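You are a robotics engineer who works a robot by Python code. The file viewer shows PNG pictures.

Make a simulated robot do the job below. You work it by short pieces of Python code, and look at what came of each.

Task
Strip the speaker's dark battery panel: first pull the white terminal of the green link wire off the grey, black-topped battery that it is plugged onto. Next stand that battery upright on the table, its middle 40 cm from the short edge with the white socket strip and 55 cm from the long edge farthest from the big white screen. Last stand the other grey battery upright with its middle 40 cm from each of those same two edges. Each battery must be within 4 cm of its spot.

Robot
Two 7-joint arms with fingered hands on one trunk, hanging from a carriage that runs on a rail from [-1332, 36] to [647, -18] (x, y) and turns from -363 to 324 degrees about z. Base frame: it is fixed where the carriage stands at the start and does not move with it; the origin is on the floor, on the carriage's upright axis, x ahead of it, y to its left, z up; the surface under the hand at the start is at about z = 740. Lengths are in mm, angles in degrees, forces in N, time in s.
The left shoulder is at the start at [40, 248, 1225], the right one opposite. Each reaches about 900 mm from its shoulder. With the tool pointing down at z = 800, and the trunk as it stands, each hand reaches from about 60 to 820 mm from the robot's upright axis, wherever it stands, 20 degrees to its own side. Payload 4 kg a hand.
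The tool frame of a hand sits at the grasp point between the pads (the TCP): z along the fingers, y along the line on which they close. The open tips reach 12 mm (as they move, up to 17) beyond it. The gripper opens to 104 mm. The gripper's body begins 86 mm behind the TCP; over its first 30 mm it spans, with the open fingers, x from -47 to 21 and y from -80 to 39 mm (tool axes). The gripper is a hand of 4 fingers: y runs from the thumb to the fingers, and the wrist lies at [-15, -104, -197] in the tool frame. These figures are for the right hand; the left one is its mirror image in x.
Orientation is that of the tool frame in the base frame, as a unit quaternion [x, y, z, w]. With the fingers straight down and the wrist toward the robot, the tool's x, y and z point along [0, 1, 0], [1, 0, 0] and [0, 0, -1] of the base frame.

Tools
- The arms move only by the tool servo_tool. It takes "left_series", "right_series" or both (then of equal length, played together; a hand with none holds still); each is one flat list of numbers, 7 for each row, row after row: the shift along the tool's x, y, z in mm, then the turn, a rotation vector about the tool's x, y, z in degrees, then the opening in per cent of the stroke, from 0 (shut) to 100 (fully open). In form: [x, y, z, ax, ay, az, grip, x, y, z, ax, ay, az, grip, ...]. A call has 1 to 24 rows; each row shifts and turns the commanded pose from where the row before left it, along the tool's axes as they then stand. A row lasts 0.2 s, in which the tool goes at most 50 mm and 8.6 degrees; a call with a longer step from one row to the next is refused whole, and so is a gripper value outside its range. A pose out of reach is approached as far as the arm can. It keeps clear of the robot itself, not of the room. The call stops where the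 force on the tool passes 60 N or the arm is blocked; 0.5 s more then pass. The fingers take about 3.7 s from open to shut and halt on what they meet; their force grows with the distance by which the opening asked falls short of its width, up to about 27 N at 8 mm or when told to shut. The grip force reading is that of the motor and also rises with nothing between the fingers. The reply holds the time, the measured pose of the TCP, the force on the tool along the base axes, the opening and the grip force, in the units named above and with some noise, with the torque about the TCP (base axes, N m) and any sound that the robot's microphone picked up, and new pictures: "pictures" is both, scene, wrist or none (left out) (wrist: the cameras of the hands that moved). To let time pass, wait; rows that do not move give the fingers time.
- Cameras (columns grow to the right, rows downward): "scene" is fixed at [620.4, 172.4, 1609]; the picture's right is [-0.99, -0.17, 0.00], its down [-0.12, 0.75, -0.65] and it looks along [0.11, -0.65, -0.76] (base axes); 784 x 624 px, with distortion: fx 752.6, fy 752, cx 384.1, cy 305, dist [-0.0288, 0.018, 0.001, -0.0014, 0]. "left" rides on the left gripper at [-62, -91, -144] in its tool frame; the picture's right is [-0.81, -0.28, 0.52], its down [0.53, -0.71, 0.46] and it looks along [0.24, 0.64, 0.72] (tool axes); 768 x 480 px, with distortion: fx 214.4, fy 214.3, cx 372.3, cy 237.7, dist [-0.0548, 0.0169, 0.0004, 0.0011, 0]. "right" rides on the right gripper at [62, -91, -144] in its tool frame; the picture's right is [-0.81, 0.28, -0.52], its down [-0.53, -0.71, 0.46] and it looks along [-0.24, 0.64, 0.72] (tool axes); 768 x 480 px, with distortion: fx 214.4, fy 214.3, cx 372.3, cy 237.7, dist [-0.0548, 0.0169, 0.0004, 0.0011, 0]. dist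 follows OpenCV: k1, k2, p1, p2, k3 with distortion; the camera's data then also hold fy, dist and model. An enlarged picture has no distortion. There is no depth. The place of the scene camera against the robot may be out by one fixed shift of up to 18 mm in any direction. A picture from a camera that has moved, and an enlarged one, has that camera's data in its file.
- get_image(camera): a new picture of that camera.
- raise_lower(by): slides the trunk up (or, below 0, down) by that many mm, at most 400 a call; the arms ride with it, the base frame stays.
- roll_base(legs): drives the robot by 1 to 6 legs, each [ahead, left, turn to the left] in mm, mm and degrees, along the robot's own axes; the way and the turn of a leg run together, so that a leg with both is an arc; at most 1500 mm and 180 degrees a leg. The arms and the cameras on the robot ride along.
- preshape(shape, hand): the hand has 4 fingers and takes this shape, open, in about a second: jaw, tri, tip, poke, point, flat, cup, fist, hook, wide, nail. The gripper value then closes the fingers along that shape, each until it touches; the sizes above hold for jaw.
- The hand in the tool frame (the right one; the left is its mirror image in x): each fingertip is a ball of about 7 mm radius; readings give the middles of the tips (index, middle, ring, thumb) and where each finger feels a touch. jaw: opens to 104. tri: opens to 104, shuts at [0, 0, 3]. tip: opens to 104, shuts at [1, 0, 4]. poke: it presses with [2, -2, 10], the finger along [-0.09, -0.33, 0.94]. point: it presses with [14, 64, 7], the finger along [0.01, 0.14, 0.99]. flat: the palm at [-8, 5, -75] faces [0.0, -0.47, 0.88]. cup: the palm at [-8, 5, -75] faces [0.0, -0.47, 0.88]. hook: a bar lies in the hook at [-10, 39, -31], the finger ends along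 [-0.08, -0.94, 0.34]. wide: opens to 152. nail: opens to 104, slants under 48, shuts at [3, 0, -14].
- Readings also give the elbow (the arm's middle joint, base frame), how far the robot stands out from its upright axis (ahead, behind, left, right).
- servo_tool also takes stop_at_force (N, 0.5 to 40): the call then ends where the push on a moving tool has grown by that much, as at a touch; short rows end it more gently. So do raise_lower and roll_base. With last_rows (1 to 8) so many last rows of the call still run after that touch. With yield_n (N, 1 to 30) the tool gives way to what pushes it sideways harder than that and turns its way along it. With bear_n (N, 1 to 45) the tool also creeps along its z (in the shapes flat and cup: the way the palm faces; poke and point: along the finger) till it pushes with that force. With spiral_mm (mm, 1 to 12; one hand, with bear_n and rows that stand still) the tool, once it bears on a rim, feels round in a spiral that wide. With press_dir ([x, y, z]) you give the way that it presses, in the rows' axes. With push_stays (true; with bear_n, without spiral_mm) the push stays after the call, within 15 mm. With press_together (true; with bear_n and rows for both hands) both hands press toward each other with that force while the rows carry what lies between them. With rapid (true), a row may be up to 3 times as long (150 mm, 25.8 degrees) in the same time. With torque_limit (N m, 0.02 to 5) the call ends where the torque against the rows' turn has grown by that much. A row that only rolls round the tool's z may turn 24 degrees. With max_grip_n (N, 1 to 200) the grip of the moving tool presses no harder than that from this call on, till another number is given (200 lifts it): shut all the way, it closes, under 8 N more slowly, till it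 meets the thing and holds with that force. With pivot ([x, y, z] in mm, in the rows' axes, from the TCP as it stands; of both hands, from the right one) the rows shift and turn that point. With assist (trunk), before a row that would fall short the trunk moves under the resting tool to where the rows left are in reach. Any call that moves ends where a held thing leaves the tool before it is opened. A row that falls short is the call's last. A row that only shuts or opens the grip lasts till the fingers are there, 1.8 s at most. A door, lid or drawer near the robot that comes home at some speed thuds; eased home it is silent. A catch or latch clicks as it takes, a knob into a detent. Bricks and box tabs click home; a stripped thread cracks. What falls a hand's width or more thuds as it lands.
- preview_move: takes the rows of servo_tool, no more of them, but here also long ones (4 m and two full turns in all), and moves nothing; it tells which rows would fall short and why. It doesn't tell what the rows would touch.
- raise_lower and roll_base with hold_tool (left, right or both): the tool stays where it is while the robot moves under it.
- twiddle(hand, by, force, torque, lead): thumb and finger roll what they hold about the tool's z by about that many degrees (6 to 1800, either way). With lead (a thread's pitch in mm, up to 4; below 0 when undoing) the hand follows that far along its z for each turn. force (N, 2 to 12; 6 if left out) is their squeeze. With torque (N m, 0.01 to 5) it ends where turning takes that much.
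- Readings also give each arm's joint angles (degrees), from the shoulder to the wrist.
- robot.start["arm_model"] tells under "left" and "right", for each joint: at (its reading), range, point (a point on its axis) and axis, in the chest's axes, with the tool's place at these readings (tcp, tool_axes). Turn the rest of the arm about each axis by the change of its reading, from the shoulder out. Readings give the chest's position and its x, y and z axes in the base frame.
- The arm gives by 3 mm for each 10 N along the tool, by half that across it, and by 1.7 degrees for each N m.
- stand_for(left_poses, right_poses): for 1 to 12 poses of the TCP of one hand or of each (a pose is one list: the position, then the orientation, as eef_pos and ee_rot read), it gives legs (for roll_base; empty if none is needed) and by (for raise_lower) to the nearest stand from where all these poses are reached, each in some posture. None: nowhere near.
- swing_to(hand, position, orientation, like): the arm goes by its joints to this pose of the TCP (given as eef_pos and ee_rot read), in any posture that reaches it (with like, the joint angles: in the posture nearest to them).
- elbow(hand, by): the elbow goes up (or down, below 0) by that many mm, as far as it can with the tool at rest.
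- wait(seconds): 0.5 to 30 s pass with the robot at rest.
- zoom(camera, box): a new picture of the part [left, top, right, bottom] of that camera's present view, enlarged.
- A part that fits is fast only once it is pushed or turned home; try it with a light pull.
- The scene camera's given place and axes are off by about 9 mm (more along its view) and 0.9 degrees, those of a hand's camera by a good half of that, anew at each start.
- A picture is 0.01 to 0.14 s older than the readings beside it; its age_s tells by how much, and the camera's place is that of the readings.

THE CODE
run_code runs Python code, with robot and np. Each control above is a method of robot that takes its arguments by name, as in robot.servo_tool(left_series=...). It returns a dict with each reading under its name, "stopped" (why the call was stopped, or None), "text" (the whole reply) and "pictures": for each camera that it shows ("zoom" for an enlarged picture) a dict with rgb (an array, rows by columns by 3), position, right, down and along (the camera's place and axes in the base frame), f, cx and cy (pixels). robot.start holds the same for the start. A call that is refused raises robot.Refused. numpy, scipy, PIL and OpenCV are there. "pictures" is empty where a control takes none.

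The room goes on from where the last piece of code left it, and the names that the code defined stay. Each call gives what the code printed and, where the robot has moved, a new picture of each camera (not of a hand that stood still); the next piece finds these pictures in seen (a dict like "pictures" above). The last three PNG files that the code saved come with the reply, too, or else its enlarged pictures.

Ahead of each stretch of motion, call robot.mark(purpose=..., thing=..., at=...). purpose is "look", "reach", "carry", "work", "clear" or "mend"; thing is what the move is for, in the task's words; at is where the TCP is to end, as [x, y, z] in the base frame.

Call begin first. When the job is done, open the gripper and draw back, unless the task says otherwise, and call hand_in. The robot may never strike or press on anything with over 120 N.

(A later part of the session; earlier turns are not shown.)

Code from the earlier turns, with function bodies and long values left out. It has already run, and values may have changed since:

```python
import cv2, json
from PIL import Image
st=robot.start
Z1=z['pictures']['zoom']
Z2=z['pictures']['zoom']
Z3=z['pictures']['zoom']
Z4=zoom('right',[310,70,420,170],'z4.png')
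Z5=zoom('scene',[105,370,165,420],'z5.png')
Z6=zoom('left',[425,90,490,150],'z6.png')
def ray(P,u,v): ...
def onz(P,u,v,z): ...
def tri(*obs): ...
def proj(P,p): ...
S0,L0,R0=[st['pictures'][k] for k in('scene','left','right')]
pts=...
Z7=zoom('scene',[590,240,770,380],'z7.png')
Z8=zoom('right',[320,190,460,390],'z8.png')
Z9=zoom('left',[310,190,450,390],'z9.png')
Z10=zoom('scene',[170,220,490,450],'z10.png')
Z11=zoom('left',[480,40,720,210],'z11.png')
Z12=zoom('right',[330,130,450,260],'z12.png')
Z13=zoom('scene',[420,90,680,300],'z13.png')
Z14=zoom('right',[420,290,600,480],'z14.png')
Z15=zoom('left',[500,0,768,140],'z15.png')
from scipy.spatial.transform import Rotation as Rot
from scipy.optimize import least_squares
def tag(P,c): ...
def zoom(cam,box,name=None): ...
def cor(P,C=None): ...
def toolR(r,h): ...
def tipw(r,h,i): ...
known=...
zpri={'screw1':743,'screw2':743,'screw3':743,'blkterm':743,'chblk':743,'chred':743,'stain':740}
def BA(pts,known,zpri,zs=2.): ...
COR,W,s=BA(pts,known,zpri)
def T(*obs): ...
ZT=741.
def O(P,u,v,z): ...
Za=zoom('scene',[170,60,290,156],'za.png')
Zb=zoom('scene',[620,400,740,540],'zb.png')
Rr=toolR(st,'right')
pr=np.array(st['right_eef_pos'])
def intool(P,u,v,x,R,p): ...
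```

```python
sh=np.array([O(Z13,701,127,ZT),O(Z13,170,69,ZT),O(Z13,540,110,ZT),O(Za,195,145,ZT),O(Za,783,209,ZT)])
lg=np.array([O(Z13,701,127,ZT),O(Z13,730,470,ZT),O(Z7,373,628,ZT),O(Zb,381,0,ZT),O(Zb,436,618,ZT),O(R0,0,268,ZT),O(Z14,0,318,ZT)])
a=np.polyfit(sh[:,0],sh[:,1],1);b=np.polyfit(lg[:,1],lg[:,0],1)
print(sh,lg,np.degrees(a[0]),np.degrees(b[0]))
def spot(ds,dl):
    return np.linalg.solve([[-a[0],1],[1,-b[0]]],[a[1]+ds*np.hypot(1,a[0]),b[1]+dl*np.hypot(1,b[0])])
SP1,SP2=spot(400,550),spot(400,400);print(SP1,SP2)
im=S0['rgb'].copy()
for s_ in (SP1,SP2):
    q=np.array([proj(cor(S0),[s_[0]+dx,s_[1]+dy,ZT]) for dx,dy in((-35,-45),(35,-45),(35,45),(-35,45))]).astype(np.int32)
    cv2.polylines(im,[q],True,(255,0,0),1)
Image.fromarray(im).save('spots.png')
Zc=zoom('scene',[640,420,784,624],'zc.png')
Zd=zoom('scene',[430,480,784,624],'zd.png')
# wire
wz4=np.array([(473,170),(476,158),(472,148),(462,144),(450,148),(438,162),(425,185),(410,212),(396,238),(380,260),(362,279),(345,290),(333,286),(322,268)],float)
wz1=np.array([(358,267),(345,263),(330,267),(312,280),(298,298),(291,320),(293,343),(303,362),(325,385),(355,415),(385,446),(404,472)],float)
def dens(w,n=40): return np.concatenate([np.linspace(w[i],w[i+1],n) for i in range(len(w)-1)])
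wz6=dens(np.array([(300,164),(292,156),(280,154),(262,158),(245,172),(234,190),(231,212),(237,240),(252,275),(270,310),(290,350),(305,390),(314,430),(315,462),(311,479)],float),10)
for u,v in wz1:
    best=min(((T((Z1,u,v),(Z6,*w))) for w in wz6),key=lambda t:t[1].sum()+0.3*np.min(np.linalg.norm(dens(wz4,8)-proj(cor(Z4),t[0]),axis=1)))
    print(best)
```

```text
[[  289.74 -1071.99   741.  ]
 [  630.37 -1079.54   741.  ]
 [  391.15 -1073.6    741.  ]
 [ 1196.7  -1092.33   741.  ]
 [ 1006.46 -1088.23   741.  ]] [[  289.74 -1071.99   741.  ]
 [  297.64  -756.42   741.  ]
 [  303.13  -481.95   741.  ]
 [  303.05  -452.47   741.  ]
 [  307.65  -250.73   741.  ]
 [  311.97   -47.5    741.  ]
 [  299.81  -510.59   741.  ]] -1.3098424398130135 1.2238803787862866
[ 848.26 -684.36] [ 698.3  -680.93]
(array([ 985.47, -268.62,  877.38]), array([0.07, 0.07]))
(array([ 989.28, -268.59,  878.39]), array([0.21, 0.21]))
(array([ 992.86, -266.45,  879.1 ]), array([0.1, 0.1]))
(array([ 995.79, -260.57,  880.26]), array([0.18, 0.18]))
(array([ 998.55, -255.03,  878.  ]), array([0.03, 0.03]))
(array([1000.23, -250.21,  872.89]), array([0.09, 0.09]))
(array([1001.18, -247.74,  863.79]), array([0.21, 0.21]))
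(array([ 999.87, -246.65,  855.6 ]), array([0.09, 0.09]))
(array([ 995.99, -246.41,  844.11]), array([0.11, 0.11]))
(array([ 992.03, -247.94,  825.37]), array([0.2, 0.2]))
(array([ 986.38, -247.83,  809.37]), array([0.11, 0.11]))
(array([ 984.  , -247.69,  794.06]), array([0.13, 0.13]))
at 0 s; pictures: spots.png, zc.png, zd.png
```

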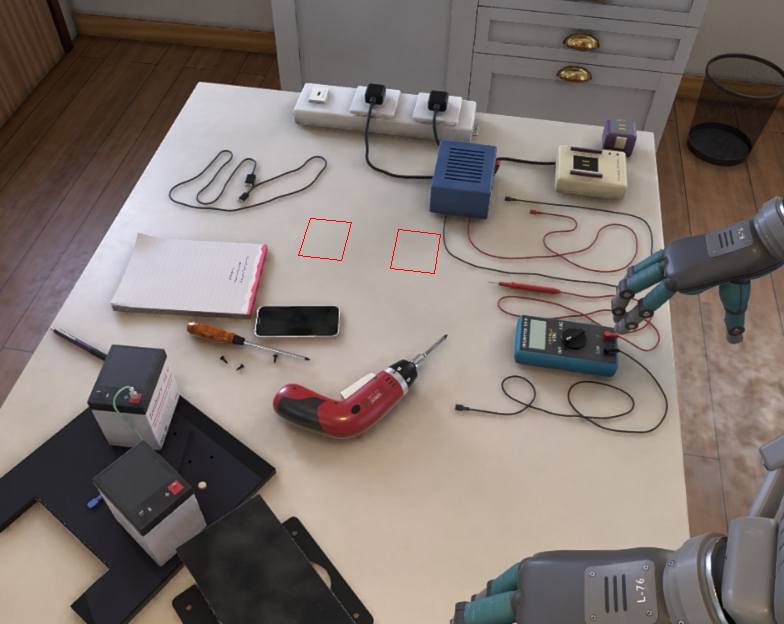

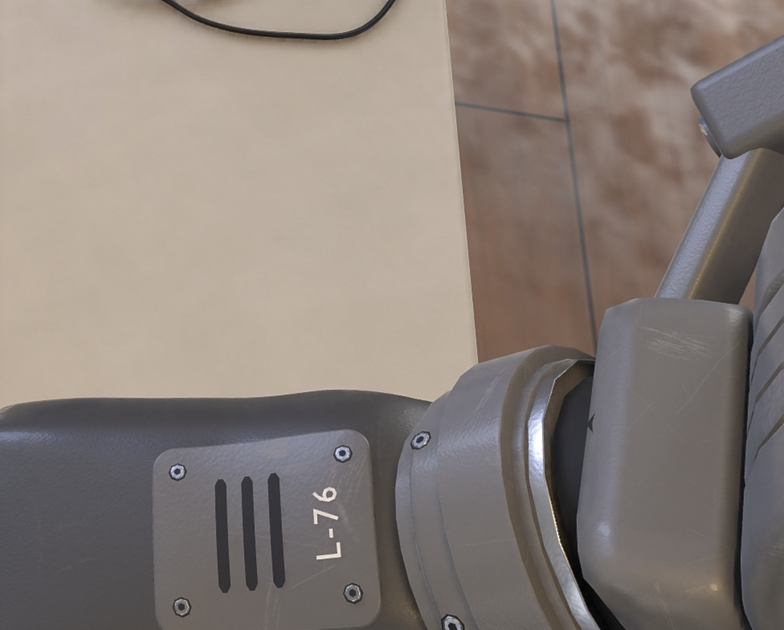

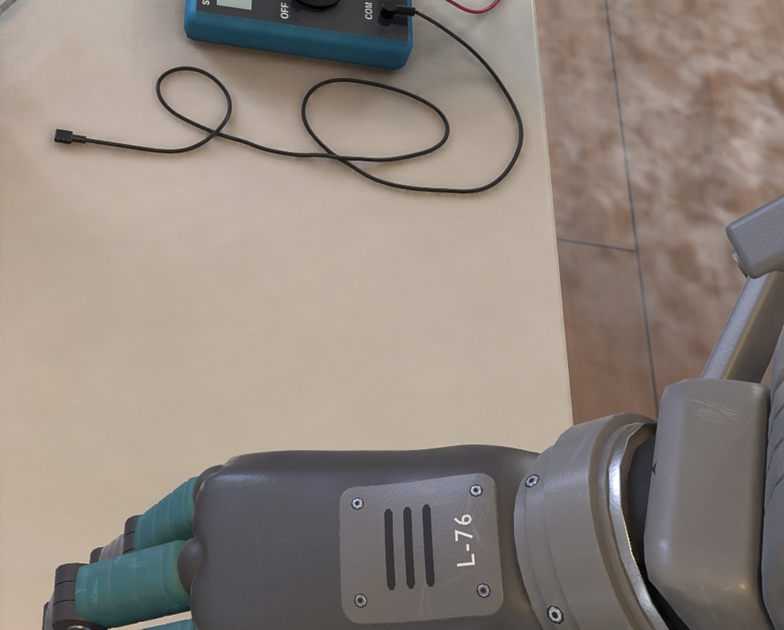

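```python
AM=st['arm_model']
def fk(h,q):
    m=AM[h];R=np.eye(3);t=np.zeros(3);P=[]
    for i in range(7):
        p=np.array(m['point'][i]);ax=np.array(m['axis'][i]);ax=ax/np.linalg.norm(ax)
        P.append(R@p+t)
        Ri=Rot.from_rotvec(ax*np.radians(q[i]-m['at'][i])).as_matrix()
        t=t+R@(p-Ri@p);R=R@Ri
    return R@np.array(m['tcp'])+t,R@np.array(m['tool_axes']).T,np.array(P)
def Rz(a): return Rot.from_euler('z',a,degrees=True).as_matrix()
RD=np.array([[0,1,0],[1,0,0],[0,0,-1.]]).T
def ori(yaw,lean=0,pitch=0):
    # lean>0: hand body leans to the tool's +x (robot's left); pitch>0: hand body leans back toward the thumb side
    return Rz(yaw)@RD@Rot.from_euler('y',-lean,degrees=True).as_matrix()@Rot.from_euler('x',-pitch,degrees=True).as_matrix()
print(ori(0,30)[:,2],ori(0,0,20)[:,2])
def ik(h,p,R,base,q0=None):
    c=np.array([base[0],base[1],base[3]]);B=Rz(base[2])
    pl=B.T@(np.array(p)-c);Rl=B.T@R;rg=np.array(AM[h]['range']);mid=rg.mean(1);hw=(rg[:,1]-rg[:,0])/2
    q0=np.array(AM[h]['at'] if q0 is None else q0)
    def f(q):
        a,b_,_=fk(h,q)
        return np.r_[(a-pl),Rot.from_matrix(b_.T@Rl).as_rotvec()*200,1.0*((q-mid)/hw)**3]
    s=least_squares(f,np.clip(q0,rg[:,0]+1,rg[:,1]-1),bounds=(rg[:,0],rg[:,1]),max_nfev=80)
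    q=s.x
    return q,np.linalg.norm(s.fun[:6]),np.min(np.minimum(q-rg[:,0],rg[:,1]-q)),B@fk(h,q)[2][3]+c
CB=np.mean([W[k] for k in('B_top_+near','B_top_far_label','B_top_far_back','B_top_-')],0)
CA=np.mean([W[k] for k in('A_top_+','A_top_-','A_top_farlabel','A_top_farback')],0)
print(CB,CA)
poses=[('left',[987.5,-270,863],ori(2.5,25)),('left',[915,-262,766],ori(-10,15)),('right',[1010,-304,833],ori(2.5,-33)),('right',[848,-684,822],ori(-10,-33)),('right',[939.5,-165.5,832],ori(57,0)),('right',[939.5,-165.5,950],ori(57,0)),('right',[698,-681,821],ori(-10,0))]
np.set_printoptions(precision=0,linewidth=200)
for X,hd in((480,-30),(560,-30),(560,-15),(620,-15),(620,0)):
    print(X,hd)
    for h,p,R in poses:
        q,e,m,el=ik(h,p,R,(X,-X*.0273,hd,1225))
        print('  ',h,q,round(e,1),round(m),el)
np.set_printoptions(precision=1)
def pose(p,R): return list(map(float,p))+list(Rot.from_matrix(R).as_quat())
print(robot.stand_for(left_poses=[pose(p,R) for h,p,R in poses if h=='left'],right_poses=[pose(p,R) for h,p,R in poses if h=='right'])['text'])
```

```text
[ 0.   -0.5  -0.87] [ 0.34  0.   -0.94]
[1009.95 -301.43  852.04] [ 939.51 -165.55  852.12]
480 -30
   left [ 26.  15. -45. 102.  -5. -81.  88.] 0.0 34 [805. 156. 946.]
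   left [ 21.  16. -55.  98.  -7. -76.  83.] 0.0 39 [784. 171. 934.]
   right [ 48.  19. -56.  67.  80. -49.   2.] 0.0 42 [ 560. -443. 1026.]
   right [ 56.  29. -15.  18.  79. -73. -46.] 0.0 16 [ 538. -505. 1089.]
   right [ 54.  16. -74.  85.  72. -57. -29.] 0.0 39 [ 588. -434. 1043.]
   right [ 68.  19. -76.  93.  81. -62. -19.] 0.0 42 [ 608. -464. 1113.]
   right [  4.  63. -13.  91.  73. -47. -18.] 0.0 53 [ 284. -517. 1074.]
560 -30
   left [ 16.  10. -47. 111. -15. -87.  88.] 0.0 28 [831. 152. 920.]
   left [ 10.  10. -55. 105. -19. -80.  82.] 0.0 33 [801. 170. 910.]
   right [ 38.  32. -53.  88.  74. -49.  10.] 0.0 55 [ 561. -475. 1007.]
   right [ 34.  43. -18.  49.  94. -72. -36.] 0.0 43 [ 501. -518. 1041.]
   right [ 47.  27. -73. 103.  65. -58. -20.] 0.0 41 [ 609. -468. 1026.]
   right [ 61.  28. -73. 112.  74. -65. -11.] 0.0 32 [ 637. -495. 1089.]
   right [-16.  48.  18.  98.  68. -60. -30.] 0.0 46 [ 321. -452. 1017.]
560 -15
   left [ 34.   5. -67.  99.  -3. -83.  96.] 0.0 28 [850. 166. 962.]
   left [ 22.   3. -69.  94. -11. -77.  82.] 0.0 26 [788. 171. 927.]
   right [ 16.  45. -31. 102.  69. -48.  16.] 0.0 42 [ 566. -501. 1002.]
   right [ -1.  52.  16.  65.  97. -72. -33.] 0.0 43 [ 492. -523. 1030.]
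   right [ 39.  44. -66. 116.  59. -55. -11.] 0.0 28 [ 643. -508. 1036.]
   right [ 55.  48. -66. 125.  70. -63.  -2.] 0.0 19 [ 673. -531. 1096.]
   right [-26.  26.  51. 104.  61. -75. -42.] 0.0 40 [ 390. -394.  963.]
620 -15
   left [ 24.   2. -66. 105. -13. -88.  93.] 0.0 25 [857. 159. 933.]
   left [ 14.   2. -71.  99. -19. -80.  83.] 0.0 25 [804. 171. 912.]
   right [  4.  53. -26. 113.  69. -44.  18.] 0.0 31 [ 571. -520. 1020.]
   right [-14.  49.  28.  71.  97. -75. -35.] 0.0 40 [ 508. -509. 1024.]
   right [ 24.  48. -56. 127.  52. -59. -10.] 0.0 17 [ 646. -511. 1015.]
   right [ 43.  52. -58. 136.  65. -67.   1.] 0.0 8 [ 691. -539. 1074.]
   right [-30.  21.  59. 105.  65. -79. -49.] 0.0 36 [ 431. -369.  962.]
620 0
   left [ 37.  -6. -81.  95.  -1. -83.  98.] 0.0 17 [855. 169. 972.]
   left [ 20.  -6. -81.  91. -13. -76.  80.] 0.0 17 [772. 169. 926.]
   right [-27.  29.  16. 122.  63. -60.   6.] 0.0 22 [ 559. -430.  962.]
   right [-29.  36.  61.  74.  90. -85. -38.] 0.0 30 [ 552. -477. 1002.]
   right [ -5.  59. -31. 137.  45. -55.  -4.] 0.0 7 [ 672. -534. 1041.]
   right [  3.  49. -15. 144.  61. -80.  -4.] 14.7 0 [ 699. -505. 1008.]
   right [-35.   9.  81. 104.  68. -83. -57.] 0.0 31 [ 485. -346.  962.]
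legs: [[524.6, -14.3, 0.0]]
by: -200.0
at 0 s; pictures: scene
```

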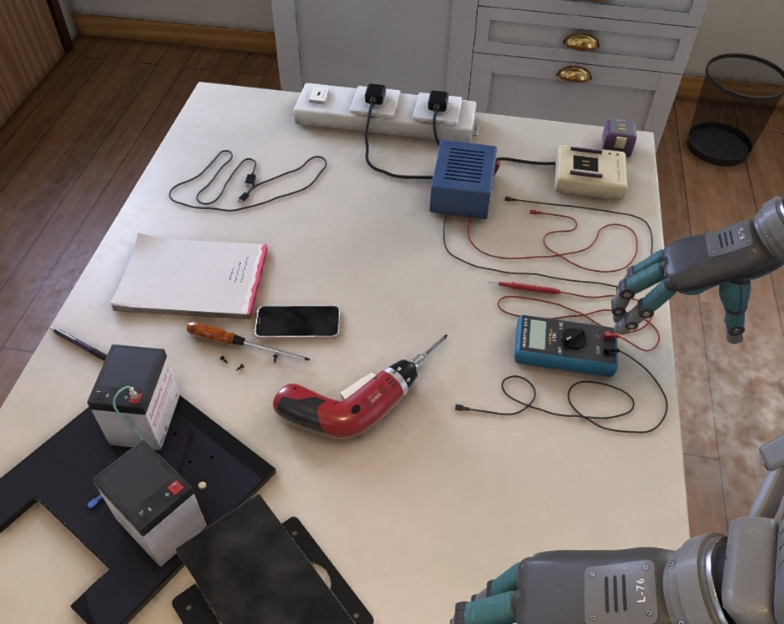

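```python
from scipy.interpolate import CubicSpline, PchipInterpolator
LAST=dict(st)
def upd(r,show=True):
    LAST.update({k:v for k,v in r.items() if k!='pictures'})
    if show: print(r['text'])
    return r
def cur(h): return np.array(LAST[h+'_eef_pos'],float),toolR(LAST,h)
robot.mark(purpose='reach',thing='battery with the white terminal of the green link wire',at=[982,-276,1079])
r=upd(robot.roll_base(legs=[[515,121,-30.2]]))
```

```text
time_s: 3.4
left_eef_pos: [981.6, -275.4, 1079.2]
left_ee_rot: [0.866, 0.499, 0.0, 0.0]
left_ft_force: [0.3, -0.1, -0.4]
left_moment: [0.0, -0.01, -0.02]
left_grip_width: 103.9
left_grasp_force: 0.0
left_shape: jaw
left_fingertips: [[-5.4, 57.9, 3.3], [11.4, 58.4, 4.4], [27.8, 60.1, -0.4], [-0.4, -58.2, 2.2]]
left_joint angles: [37.8, -15.1, -26.8, 107.5, -14.4, -114.4, 21.8]
left_elbow: [817.1, -10.3, 998.9]
right_eef_pos: [673.7, -519.5, 990.5]
right_ee_rot: [0.867, 0.499, 0.0, 0.0]
right_ft_force: [0.9, -0.1, -0.4]
right_moment: [-0.01, -0.02, 0.02]
right_grip_width: 103.9
right_grasp_force: 0.1
right_shape: jaw
right_fingertips: [[6.1, 57.5, 3.1], [-10.7, 58.6, 4.1], [-28.5, 59.1, 0.0], [0.4, -59.0, 1.6]]
right_joint angles: [-20.7, 48.2, 27.3, 142.7, 48.0, -86.5, 24.1]
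right_elbow: [268.6, -442.1, 1022.2]
trunk travel left (down, up): [-347.0, 416.0]
robot x, y, heading: [523.0, -11.6, -30.4]
stands out: [605.0, 94.0, 318.0, 581.0]
chest position: [522.7, -15.0, 1223.6]
chest axes: [[0.8655, -0.5008, 0.0003], [0.5008, 0.8655, 0.0001], [-0.0003, 0.0, 1.0]]
at 3 s; pictures: scene, right, left
```

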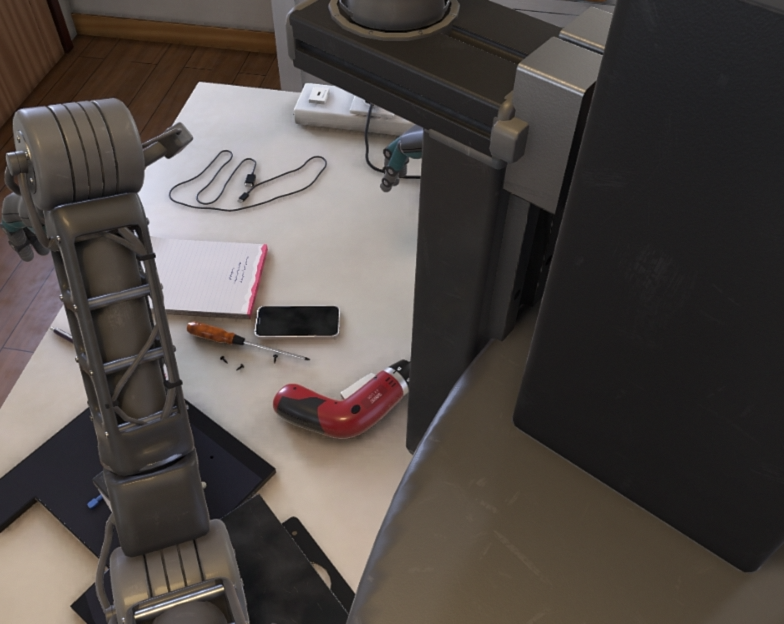

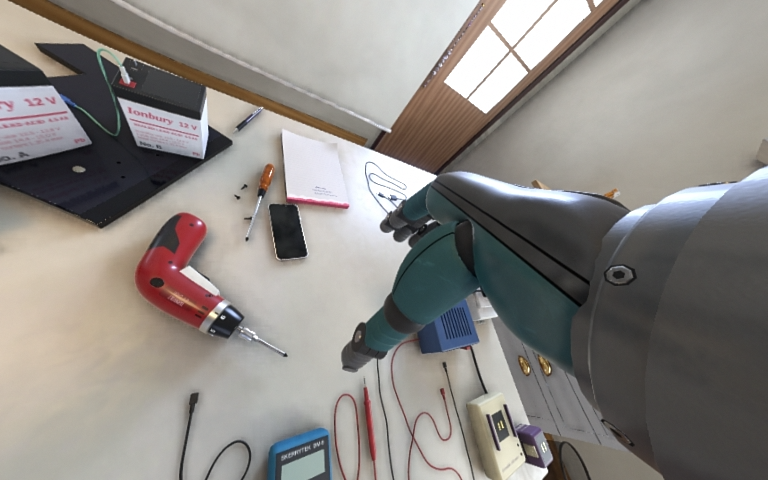

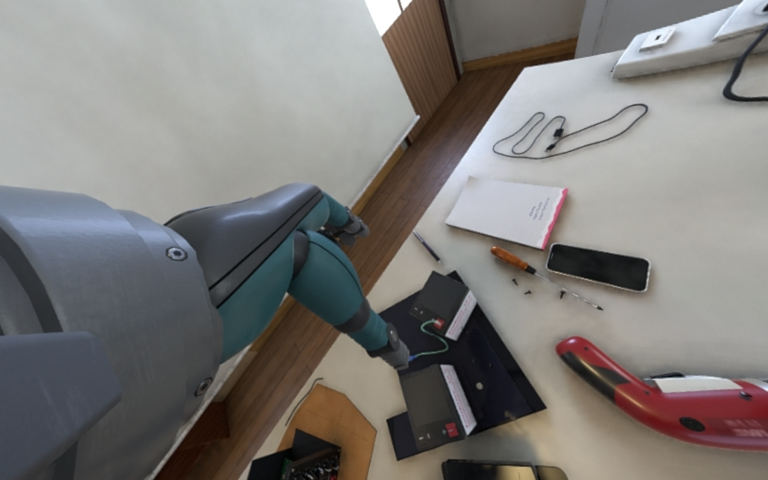

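```python
L1=tag(seen['left'],'left');R1=tag(seen['right'],'right')
Y1=zoom('left',[385,262,525,452],'y1.png')
Y2=zoom('right',[40,30,240,190],'y2.png')
Y3=zoom('left',[400,265,490,365],'y3.png')
for n in('term_top','B_top_+near','B_top_far_label','B_top_far_back','B_top_-','B_bot_+','B_bot_far','peg','A_top_+','A_top_-','A_top_farlabel','A_top_farback'):
    print(n,proj(cor(Y1),W[n]),proj(cor(Y2),W[n]),proj(cor(Y3),W[n]))
```

```text
term_top [333.4 149.9] [314.2 112. ] [340.1 274.5]
B_top_+near [353.5 184.9] [280.7 167.4] [378.9 341.8]
B_top_far_label [413.1  66.4] [542.9 242.8] [493.4 114. ]
B_top_far_back [326.1  23.8] [564.3 170. ] [326.3  32.1]
B_top_- [268.2 125.6] [330.   85.1] [214.9 227.8]
B_bot_+ [383.8 197.2] [359.6 344.3] [437.2 365.4]
B_bot_far [434.7 101.4] [560.8 388. ] [534.9 181.2]
peg [445.8 316.6] [182.8 413.6] [556.4 595.1]
A_top_+ [415.6 453.6] [-307.3  186.1] [498.3 858.4]
A_top_- [297.7 484.2] [-633.7    2.5] [271.5 917.3]
A_top_farlabel [339.3 259.6] [100.9 135.1] [351.6 485.5]
A_top_farback [244.6 293.9] [-108.4   -1.9] [169.4 551.3]
at 3 s; pictures: y1.png, y2.png, y3.png
```

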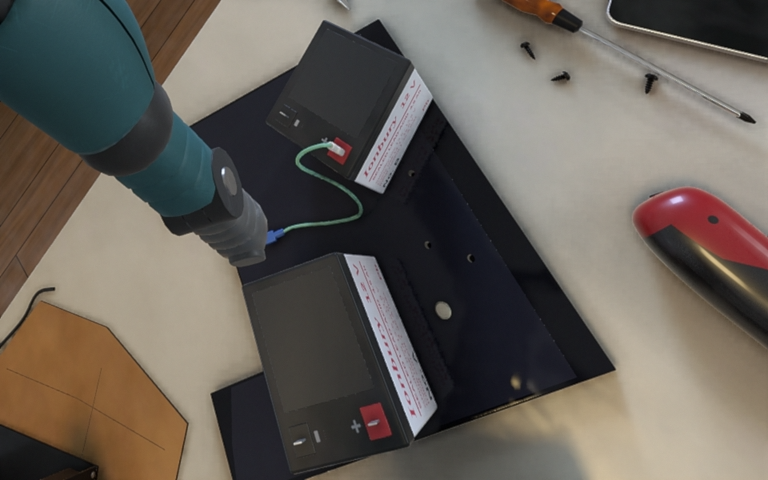

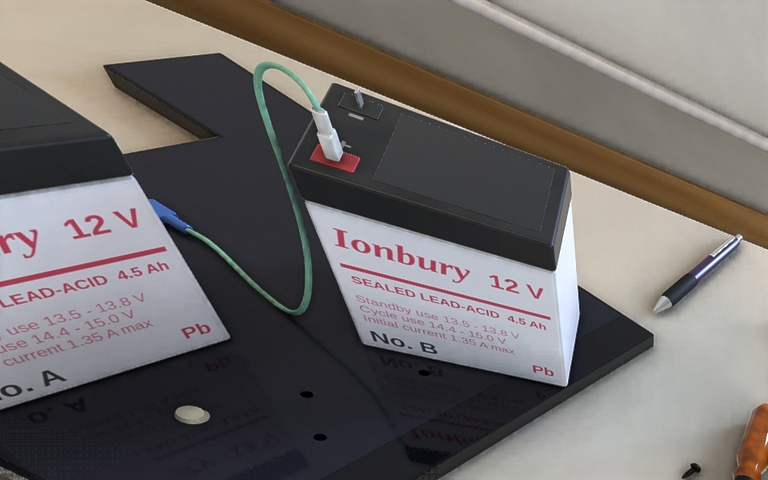

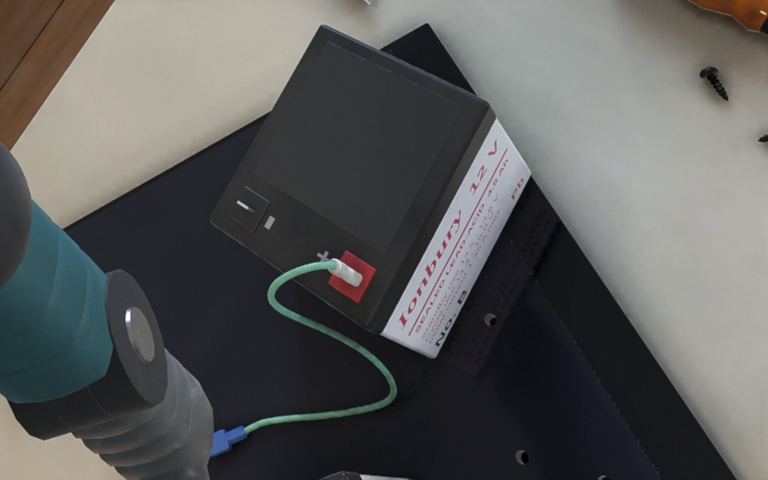

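```python
Y4=zoom('left',[480,170,680,330],'y4.png')
Y5=zoom('right',[150,170,370,420],'y5.png')
Y6=zoom('right',[420,340,560,480],'y6.png')
for n in('screw1','screw2','screw3','sdtip','nbcorner','drilltip','blkterm','chblk','chred','led1','led2'):
    print(n,proj(cor(Y4),W[n]),proj(cor(Y5),W[n]),proj(cor(Y6),W[n]))
```

```text
screw1 [187.7 332.5] [359.3  33.2] [-429.8 -503.8]
screw2 [234.9 368.8] [345.4  54.9] [-454.1 -465.6]
screw3 [338.9 371.9] [369.4  94.6] [-412.  -396.1]
sdtip [463.8 424.8] [361.8 137.9] [-425.3 -320.2]
nbcorner [354.3  59.6] [556.4  72.7] [ -84.2 -434.5]
drilltip [1409.6  591. ] [436.1 355.1] [-295.1   60.5]
blkterm [1460.9  998.9] [250.1 440.5] [-621.1  210.2]
chblk [2109.2 -155.9] [733.2 369.4] [225.7  85.5]
chred [2630.9  -88.1] [729.4 422. ] [218.9 177.8]
led1 [ 7453.2 -1180.9] [877.  529.7] [477.6 366.5]
led2 [ 8624.6 -1327.7] [882.8 547.2] [487.8 397.1]
at 3 s; pictures: y4.png, y5.png, y6.png
```

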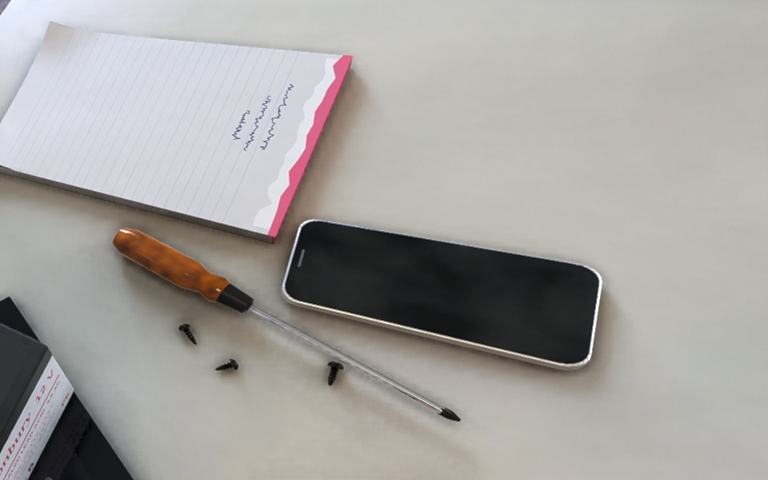

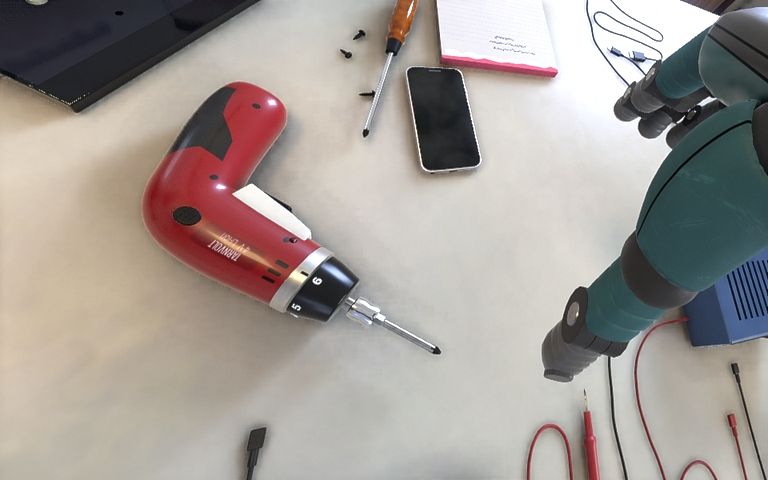

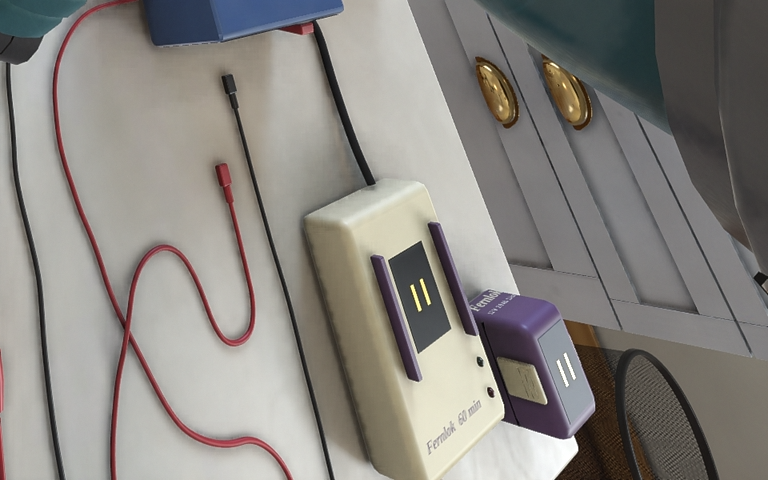

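```python
add={'term_top':[(Y3,336,266),(Y2,319,111)],'B_top_+near':[(Y2,289,163)],'B_top_far_label':[(Y3,488,103),(Y2,552,241)],'B_top_far_back':[(Y3,322,25),(Y2,570,169)],'B_top_-':[(Y3,210,221),(Y2,335,84)],
'B_bot_+':[(Y3,435,358),(Y2,364,343)],'B_bot_far':[(Y3,531,173),(Y2,567,387)],'peg':[(Y1,443,311),(Y2,190,413)],
'A_top_-':[(Y1,294,475)],'A_top_farlabel':[(Y1,338,253),(Y2,110,135)],'A_top_farback':[(Y1,242,286)],'A_top_+':[(Y1,409,445)],
'screw1':[(Y4,184,328),(Y5,362,33)],'screw2':[(Y4,232,364),(Y5,348,55)],'screw3':[(Y4,336,366),(Y5,372,94)],'sdtip':[(Y4,461,420),(Y5,365,137)],'nbcorner':[(Y4,352,56),(Y5,558,70)],
'drilltip':[(Y5,441,353)],'blkterm':[(Y5,256,438)],'drillbtn':[(Y5,187,215)],'chblk':[(Y6,228,83)],'chred':[(Y6,223,174)],'led1':[(Y6,480,362)],'led2':[(Y6,491,392)]}
for k,v in add.items(): pts[k]+=v
known2=[k for i,k in enumerate(known) if i not in(5,8)]
COR,W,s=BA(pts,known2,zpri)
np.set_printoptions(precision=2)
print(COR,s.x[18],s.cost,len(s.fun))
for n in W: print(n,W[n],T(*pts[n])[1])
for P,u,v,p in known: print(P['cam'],(u,v),proj(cor(P),p))
print('term base',T((Z5,397,357),(Z6,316,220),(Z4,456,201),(Y3,352,277),(Y2,335,158)))
CB=np.mean([W[k] for k in('B_top_+near','B_top_far_label','B_top_far_back','B_top_-')],0)
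CA=np.mean([W[k] for k in('A_top_+','A_top_-','A_top_farlabel','A_top_farback')],0)
print(CB,CA)
print('wire low',T((Y3,392,395),(Y2,298,312)),'blue',T((Y3,245,431),(Y2,188,230)))
```

```text
{'scene': array([-1.59,  6.07, -7.05, -0.1 ,  0.69,  0.38]), 'left': array([-0.97, -1.51, -4.71,  0.54,  0.28, -0.01]), 'right': array([-1.01,  0.5 ,  4.97, -0.04, -0.03,  0.25])} 1.3246335992672336 28.368114980885686 260
term_top [ 988.12 -271.66  874.65] [0.81 0.65 1.31 0.14 0.23]
B_top_+near [ 973.93 -260.83  853.63] [0.62 1.37 1.36 0.87]
B_top_far_label [ 979.45 -348.28  854.69] [0.5  1.54 1.41 0.04 0.86]
B_top_far_back [1047.89 -345.82  852.63] [0.23 0.3  0.25 0.42 0.32]
B_top_- [1043.81 -257.53  852.42] [0.26 0.09 0.68 0.78 0.26]
B_bot_+ [ 976.32 -260.93  753.47] [0.33 0.32 0.34 0.39 0.17]
B_bot_far [ 980.28 -348.2   752.51] [0.93 0.31 0.7  0.1  0.36]
A_top_+ [ 885.58 -170.81  852.67] [0.75 2.89 1.29 1.36]
A_top_- [ 922.05 -114.01  853.29] [0.5  0.6  0.39 0.24]
A_top_farlabel [ 958.97 -219.02  853.01] [0.41 0.35 0.22 0.76 0.17]
A_top_farback [ 997.17 -162.1   852.61] [0.58 1.01 0.26 0.49]
peg [ 907.56 -220.66  754.46] [0.2  0.34 0.07 0.07 0.34]
drilltip [ 629.56 -498.74  765.13] [0.37 0.21 0.67 0.5 ]
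sdtip [ 817.48 -434.51  751.04] [0.26 0.38 0.47 0.19 0.04]
blkterm [ 601.31 -392.03  744.6 ] [0.2  0.21 0.16 0.15]
screw1 [ 943.77 -422.52  744.33] [0.33 0.34 0.24 0.53 0.55]
screw2 [ 912.48 -413.09  744.27] [0.08 0.6  0.15 0.19 0.76]
screw3 [ 869.48 -437.53  744.34] [0.34 0.46 0.48 0.62 0.46]
drillbtn [ 734.3  -340.6   786.41] [0.3  0.46 0.19 0.05]
nbcorner [ 935.91 -647.35  754.57] [0.79 1.08 0.21 1.51]
chblk [ 555.46 -833.47  744.32] [0.41 0.21 0.21]
chred [ 510.93 -806.05  744.44] [0.13 0.5  0.45]
led1 [ 382.69 -946.6   778.12] [0.19 0.13 0.25]
led2 [ 368.49 -947.07  777.49] [0.28 0.31 0.59]
cross [ 467.59 -710.9   742.09] [0.02 0.02]
bigsd [448.74 -19.09 755.88] [0.21 0.21]
stain [ 376.15 -173.95  741.37] [0.2 0.2]
scene (135, 398) [135.77 399.23]
scene (122, 348) [126.85 350.2 ]
scene (625, 438) [617.99 435.22]
right (366, 359) [367.09 360.24]
right (414, 394) [414.06 392.04]
right (290, 408) [292.97 390.3 ]
left (342, 97) [340.72  96.31]
left (312, 118) [311.8  117.08]
left (430, 404) [423.88 380.25]
term base (array([ 988.33, -271.43,  853.94]), array([0.14, 0.22, 0.45, 0.24, 0.32]))
[1011.27 -303.12  853.34] [ 940.94 -166.48  852.9 ]
wire low (array([ 980.53, -238.41,  760.92]), array([0.9, 0.9])) blue (array([1024.58, -186.96,  754.36]), array([0.31, 0.31]))
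at 3 s; pictures: none, as the robot has not moved
```

```python
def track(h,wps,n=None,v=42.,w=7.5,start=None,g0=None):
    """smooth path through waypoints (pos,R,grip); returns list of poses"""
    p0,R0_=start or cur(h)
    if g0 is None: g0=GR[h]
    P=np.array([p0]+[np.array(x[0],float) for x in wps]);G=np.array([g0]+[x[2] for x in wps],float)
    V=np.array([np.zeros(3)]+[Rot.from_matrix(x[1]@R0_.T).as_rotvec() for x in wps])
    d=np.maximum(np.linalg.norm(np.diff(P,axis=0),axis=1)/v,np.degrees(np.linalg.norm(np.diff(V,axis=0),axis=1))/w)+1e-3
    s_=np.r_[0,np.cumsum(d)];f=PchipInterpolator(s_,np.c_[P,V,G])
    if n is None: n=max(2,int(np.ceil(s_[-1]*1.4))+1)
    t=(np.arange(n)+.5)/n;vel=np.minimum(1,np.minimum(t/.22,(1-t)/.33))+.04
    u=np.cumsum(vel)/vel.sum()*s_[-1]
    return [(x[:3],Rot.from_rotvec(x[3:6]).as_matrix()@R0_,float(np.clip(x[6],0,100))) for x in f(u)]
def rows(h,ps,start=None):
    p,R=start or cur(h);out=[]
    for q,Q,g in ps:
        out+=list(R.T@(q-p))+list(np.degrees(Rot.from_matrix(R.T@Q).as_rotvec()))+[g];p,R=q,Q
    return [float(x) for x in out]
def mx(rw):
    a_=np.array(rw).reshape(-1,7);return len(a_),np.linalg.norm(a_[:,:3],axis=1).max().round(1),np.linalg.norm(a_[:,3:6],axis=1).max().round(1)
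GR={'left':100,'right':100}
RB=ori(2.9,-33);PB=np.array([1011.4,-305,831.5])
RT=ori(2.9,25);TERM=np.array([988.3,-271.5,861.8])
PT=TERM-RT@np.array([-1,0,4])
pr_=track('right',[([900,-400,950],ori(-8,-22),96),([1008,-330,900],RB,90),(PB,RB,88)],n=18)
pl_=track('left',[(PT+[0,25,90],ori(0,22),40),(PT,RT,25)],n=18)
rr,rl=rows('right',pr_),rows('left',pl_);print(mx(rr),mx(rl))
for x in pr_: print(x[0])
print(robot.preview_move(left_series=rl,right_series=rr)['text'])
```

```text
(18, np.float64(41.9), np.float64(5.2)) (18, np.float64(20.2), np.float64(5.1))
[ 678.99 -517.05  990.35]
[ 692.24 -510.83  989.76]
[ 713.26 -500.75  988.23]
[ 741.78 -486.66  985.02]
[ 773.33 -470.52  980.12]
[ 804.31 -454.1   974.07]
[ 834.77 -437.44  967.13]
[ 864.71 -420.54  959.56]
[ 894.17 -403.44  951.61]
[ 926.18 -385.48  942.98]
[ 961.87 -366.3   932.28]
[ 992.14 -347.63  918.75]
[1007.23 -332.32  903.04]
[1009.58 -321.73  884.84]
[1010.74 -314.24  864.52]
[1011.24 -309.22  847.56]
[1011.39 -306.22  836.32]
[1011.4 -305.   831.5]
every row is in reach
left fingertips at the last pose, as now bent (base frame): [[1047.0, -272.0, 865.0], [1048.0, -257.0, 856.0], [1048.0, -240.0, 853.0], [930.0, -272.0, 863.0]]
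right fingertips at the last pose, as now bent (base frame): [[1069.0, -296.0, 832.0], [1070.0, -309.0, 822.0], [1071.0, -326.0, 816.0], [952.0, -307.0, 829.0]]
at 3 s; pictures: scene
```

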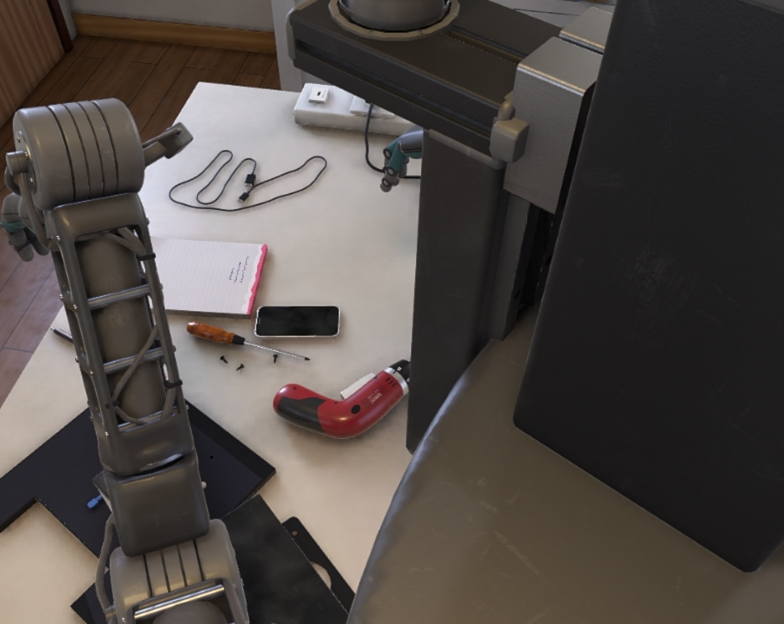

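```python
def go(left=None,right=None,show=True,**kw):
    a_={}
    if left: a_['left_series']=rows('left',left);GR['left']=left[-1][2]
    if right: a_['right_series']=rows('right',right);GR['right']=right[-1][2]
    return upd(robot.servo_tool(**a_,**kw),show)
robot.mark(purpose='reach',thing='white terminal of the green link wire, and its battery',at=[float(x) for x in PT])
r=upd(robot.preshape(shape='tip',hand='left'),False);print(r['left_fingertips'],r['left_grip_width'])
pr_=track('right',[([900,-400,955],ori(-8,-22),97),([1010,-328,905],RB,92),(PB,RB,90)],n=18)
pl_=track('left',[(PT+[0,22,110],ori(0,22),42),(PT+[0,0,36],RT,26)],n=18)
r=go(left=pl_,right=pr_)
```

```text
[[0.1, 57.4, 2.3], [8.2, -2.8, -44.6], [25.1, -5.9, -51.6], [0.2, -60.3, 2.2]] 97.8
time_s: 8.4
left_eef_pos: [988.7, -268.2, 902.5]
left_ee_rot: [0.674, 0.706, -0.15, 0.157]
left_ft_force: [0.6, -0.3, -0.8]
left_moment: [0.0, 0.01, 0.01]
left_grip_width: 24.7
left_grasp_force: 0.1
left_shape: tip
left_fingertips: [[-0.2, 19.3, 4.2], [8.8, -4.0, -46.7], [24.9, -6.3, -55.5], [-0.2, -21.0, 3.1]]
left_joint angles: [24.2, 12.4, -45.8, 110.6, -7.3, -90.1, 87.3]
left_elbow: [835.3, 148.8, 941.3]
right_eef_pos: [1011.1, -305.3, 830.3]
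right_ee_rot: [0.661, 0.696, 0.194, -0.204]
right_ft_force: [0.1, -0.3, 0.0]
right_moment: [-0.01, -0.01, -0.04]
right_grip_width: 92.2
right_grasp_force: 0.0
right_shape: jaw
right_fingertips: [[6.5, 53.8, 3.9], [-11.2, 55.8, 3.8], [-27.4, 55.9, -0.5], [0.4, -55.5, 2.9]]
right_joint angles: [30.9, 14.0, -31.7, 77.7, 60.5, -63.2, -0.9]
right_elbow: [560.4, -396.4, 964.2]
left joints allow a turn about the tool's z of: [90.0, -40.0]
right joints allow a turn about the tool's z of: [130.0, -60.0]
trunk travel left (down, up): [-347.0, 416.0]
robot x, y, heading: [523.4, -11.6, -30.4]
stands out: [655.0, 94.0, 367.0, 388.0]
chest position: [522.7, -14.9, 1223.5]
chest axes: [[0.8654, -0.501, 0.0], [0.501, 0.8654, 0.0], [0.0, 0.0, 1.0]]
at 8 s; pictures: scene, right, left
```

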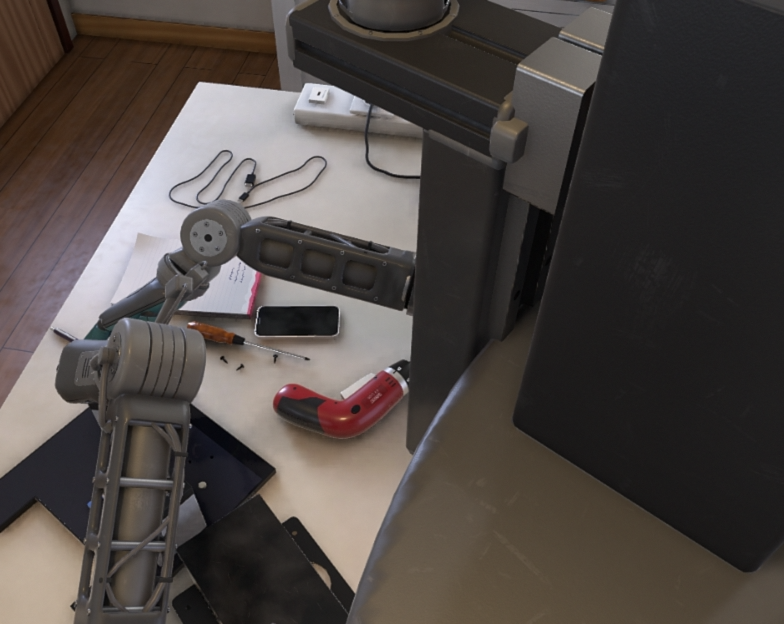

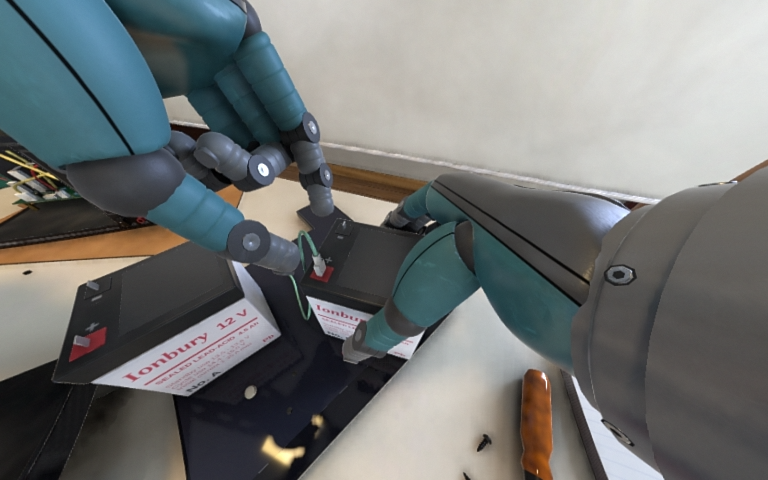

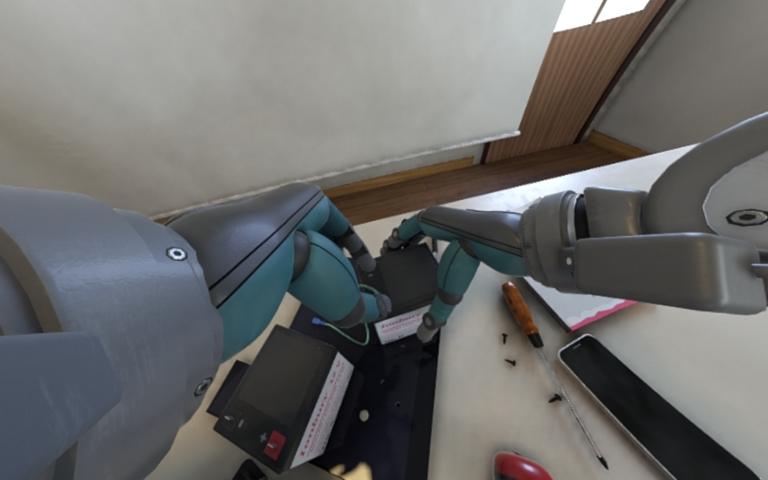

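```python
L2=tag(seen['left'],'left');R2=tag(seen['right'],'right');S2=tag(seen['scene'],'scene')
print(L2['position'],R2['position'],proj(cor(L2),R2['position']))
X1=zoom('right',[265,185,425,375],'x1.png')
X2=zoom('left',[345,215,475,355],'x2.png')
X3=zoom('scene',[110,240,240,360],'x3.png')
for n in('term_top','B_top_+near','B_top_-','B_top_far_back'): print(n,proj(cor(X1),W[n]),proj(cor(X2),W[n]))
for h in('left','right'):
    for i in(0,3): print(h,i,tipw(LAST,h,i),proj(cor(X1),tipw(LAST,h,i)),proj(cor(X2),tipw(LAST,h,i)))
print(proj(cor(X3),L2['position']),proj(cor(X3),R2['position']))
```

```text
[ 898.7 -267.9 1056.9] [ 920.8 -336.1  984.5] [559.97 277.82]
term_top [305.58 173.94] [276.1  270.69]
B_top_+near [260.4  250.91] [259.54 357.61]
B_top_- [362.22  84.56] [203.79 167.96]
B_top_far_back [614.14 134.91] [437.15  94.68]
left 0 [1008.07 -269.27  898.78] [316.76  49.48] [240.25 168.07]
left 3 [ 967.79 -270.67  899.78] [220.53 172.32] [283.22 301.99]
right 0 [1064.44 -294.97  830.55] [477.68 112.08] [295.14 131.84]
right 3 [ 955.58 -306.25  828.06] [396.87 407.13] [429.23 404.66]
[369.33 302.53] [448.72 277.78]
at 8 s; pictures: x1.png, x2.png, x3.png
```

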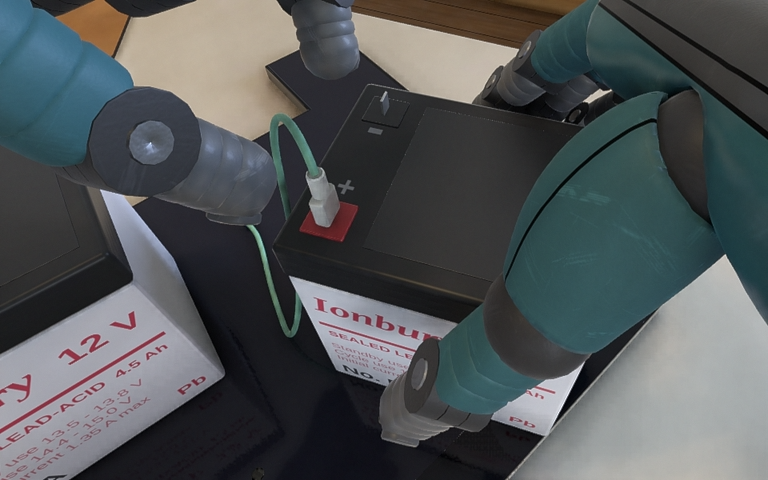

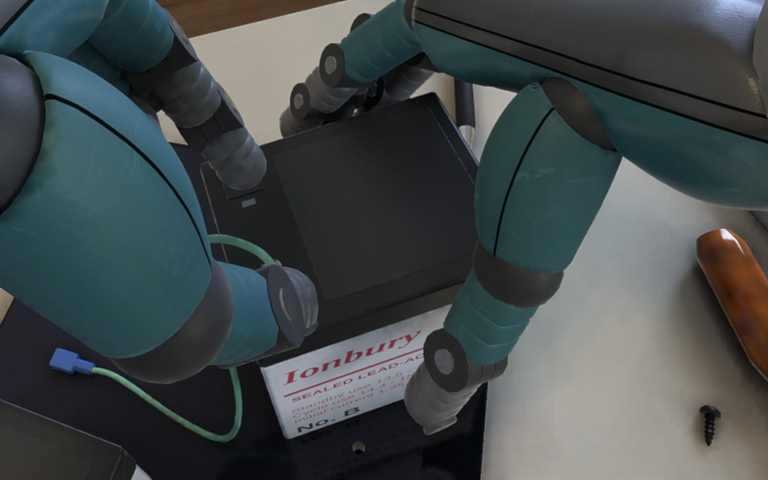

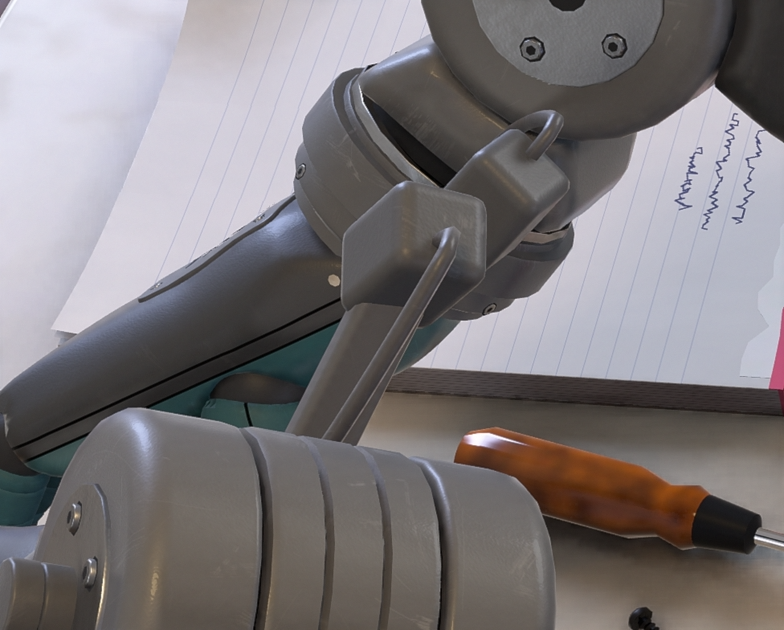

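```python
pts['term_base']=[(Z5,397,357),(Z6,316,220),(Z4,456,201),(Y3,352,277),(Y2,335,158),(X1,329,218)]
add={'term_top':[(X1,316,173)],'B_top_+near':[(X1,274,246)],'B_top_-':[(X1,367,84),(X2,202,166)],'B_top_far_back':[(X2,436,93)],'B_bot_+':[(X2,286,439)],'screw1':[(X2,709,413)]}
for k,v in add.items(): pts[k]+=v
known2+=[(X1,329,51,tipw(LAST,'left',0)),(X2,242,166,tipw(LAST,'left',0)),(X2,429,403,tipw(LAST,'right',3))]
COR,W,s=BA(pts,known2,zpri)
print(COR,s.x[18],s.cost,len(s.fun))
for n in list(W)[:12]+['term_base']: print(n,W[n],T(*pts[n])[1])
for P,u,v,p in known2: print(P['cam'],(u,v),proj(cor(P),p))
X4=zoom('right',[295,240,345,290],'x4.png')
im=X4['rgb'].copy()
for z in range(853,878,2):
    q=proj(cor(X4),[W['term_top'][0],W['term_top'][1],z]);cv2.circle(im,tuple(int(x) for x in q),2,(0,0,255),-1)
    if z%4==1: cv2.putText(im,str(z),(int(q[0])+60,int(q[1])),0,.4,(255,255,0))
Image.fromarray(im).save('x4.png')
```

```text
{'scene': array([-2.48,  4.52, -8.34, -0.25,  0.69,  0.37]), 'left': array([-0.95, -0.91, -3.43,  0.58,  0.19,  0.05]), 'right': array([-3.05,  0.38,  6.05, -0.03,  0.03,  0.32])} -0.5903352588262919 35.75674888518951 292
term_top [ 989.84 -271.13  873.01] [0.89 0.69 1.32 0.34 0.42 0.33]
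B_top_+near [ 976.33 -260.21  851.87] [0.83 1.38 1.3  0.77 0.75]
B_top_far_label [ 980.93 -347.74  853.12] [0.46 1.57 1.46 0.12 0.76]
B_top_far_back [1049.57 -345.33  851.03] [0.22 0.28 0.26 0.38 0.24 0.12]
B_top_- [1045.6  -256.85  850.88] [0.32 0.03 0.79 0.65 0.45 0.2  0.22]
B_bot_+ [ 978.11 -260.13  751.57] [0.36 0.4  0.45 0.5  0.04 0.42]
B_bot_far [ 981.93 -347.59  750.68] [1.1  0.36 0.83 0.08 0.38]
A_top_+ [ 887.02 -170.01  851.19] [0.81 2.85 1.36 1.26]
A_top_- [ 923.61 -113.09  851.82] [0.46 0.68 0.38 0.36]
A_top_farlabel [ 960.57 -218.33  851.37] [0.54 0.4  0.27 0.84 0.26]
A_top_farback [ 998.91 -161.29  851.13] [0.46 1.06 0.29 0.54]
peg [ 909.19 -219.86  752.55] [0.27 0.37 0.1  0.09 0.32]
term_base [ 989.86 -270.72  852.4 ] [0.24 0.15 0.38 0.23 0.36 0.25]
scene (135, 398) [137.85 396.51]
scene (122, 348) [128.97 347.48]
scene (625, 438) [619.23 432.54]
right (366, 359) [373.99 360.55]
right (414, 394) [421.03 392.44]
left (342, 97) [341.28  95.17]
left (312, 118) [312.22 116.12]
right (329, 51) [323.3   49.47]
left (242, 166) [241.27 166.9 ]
left (429, 403) [431.76 405.09]
at 8 s; pictures: x4.png
```

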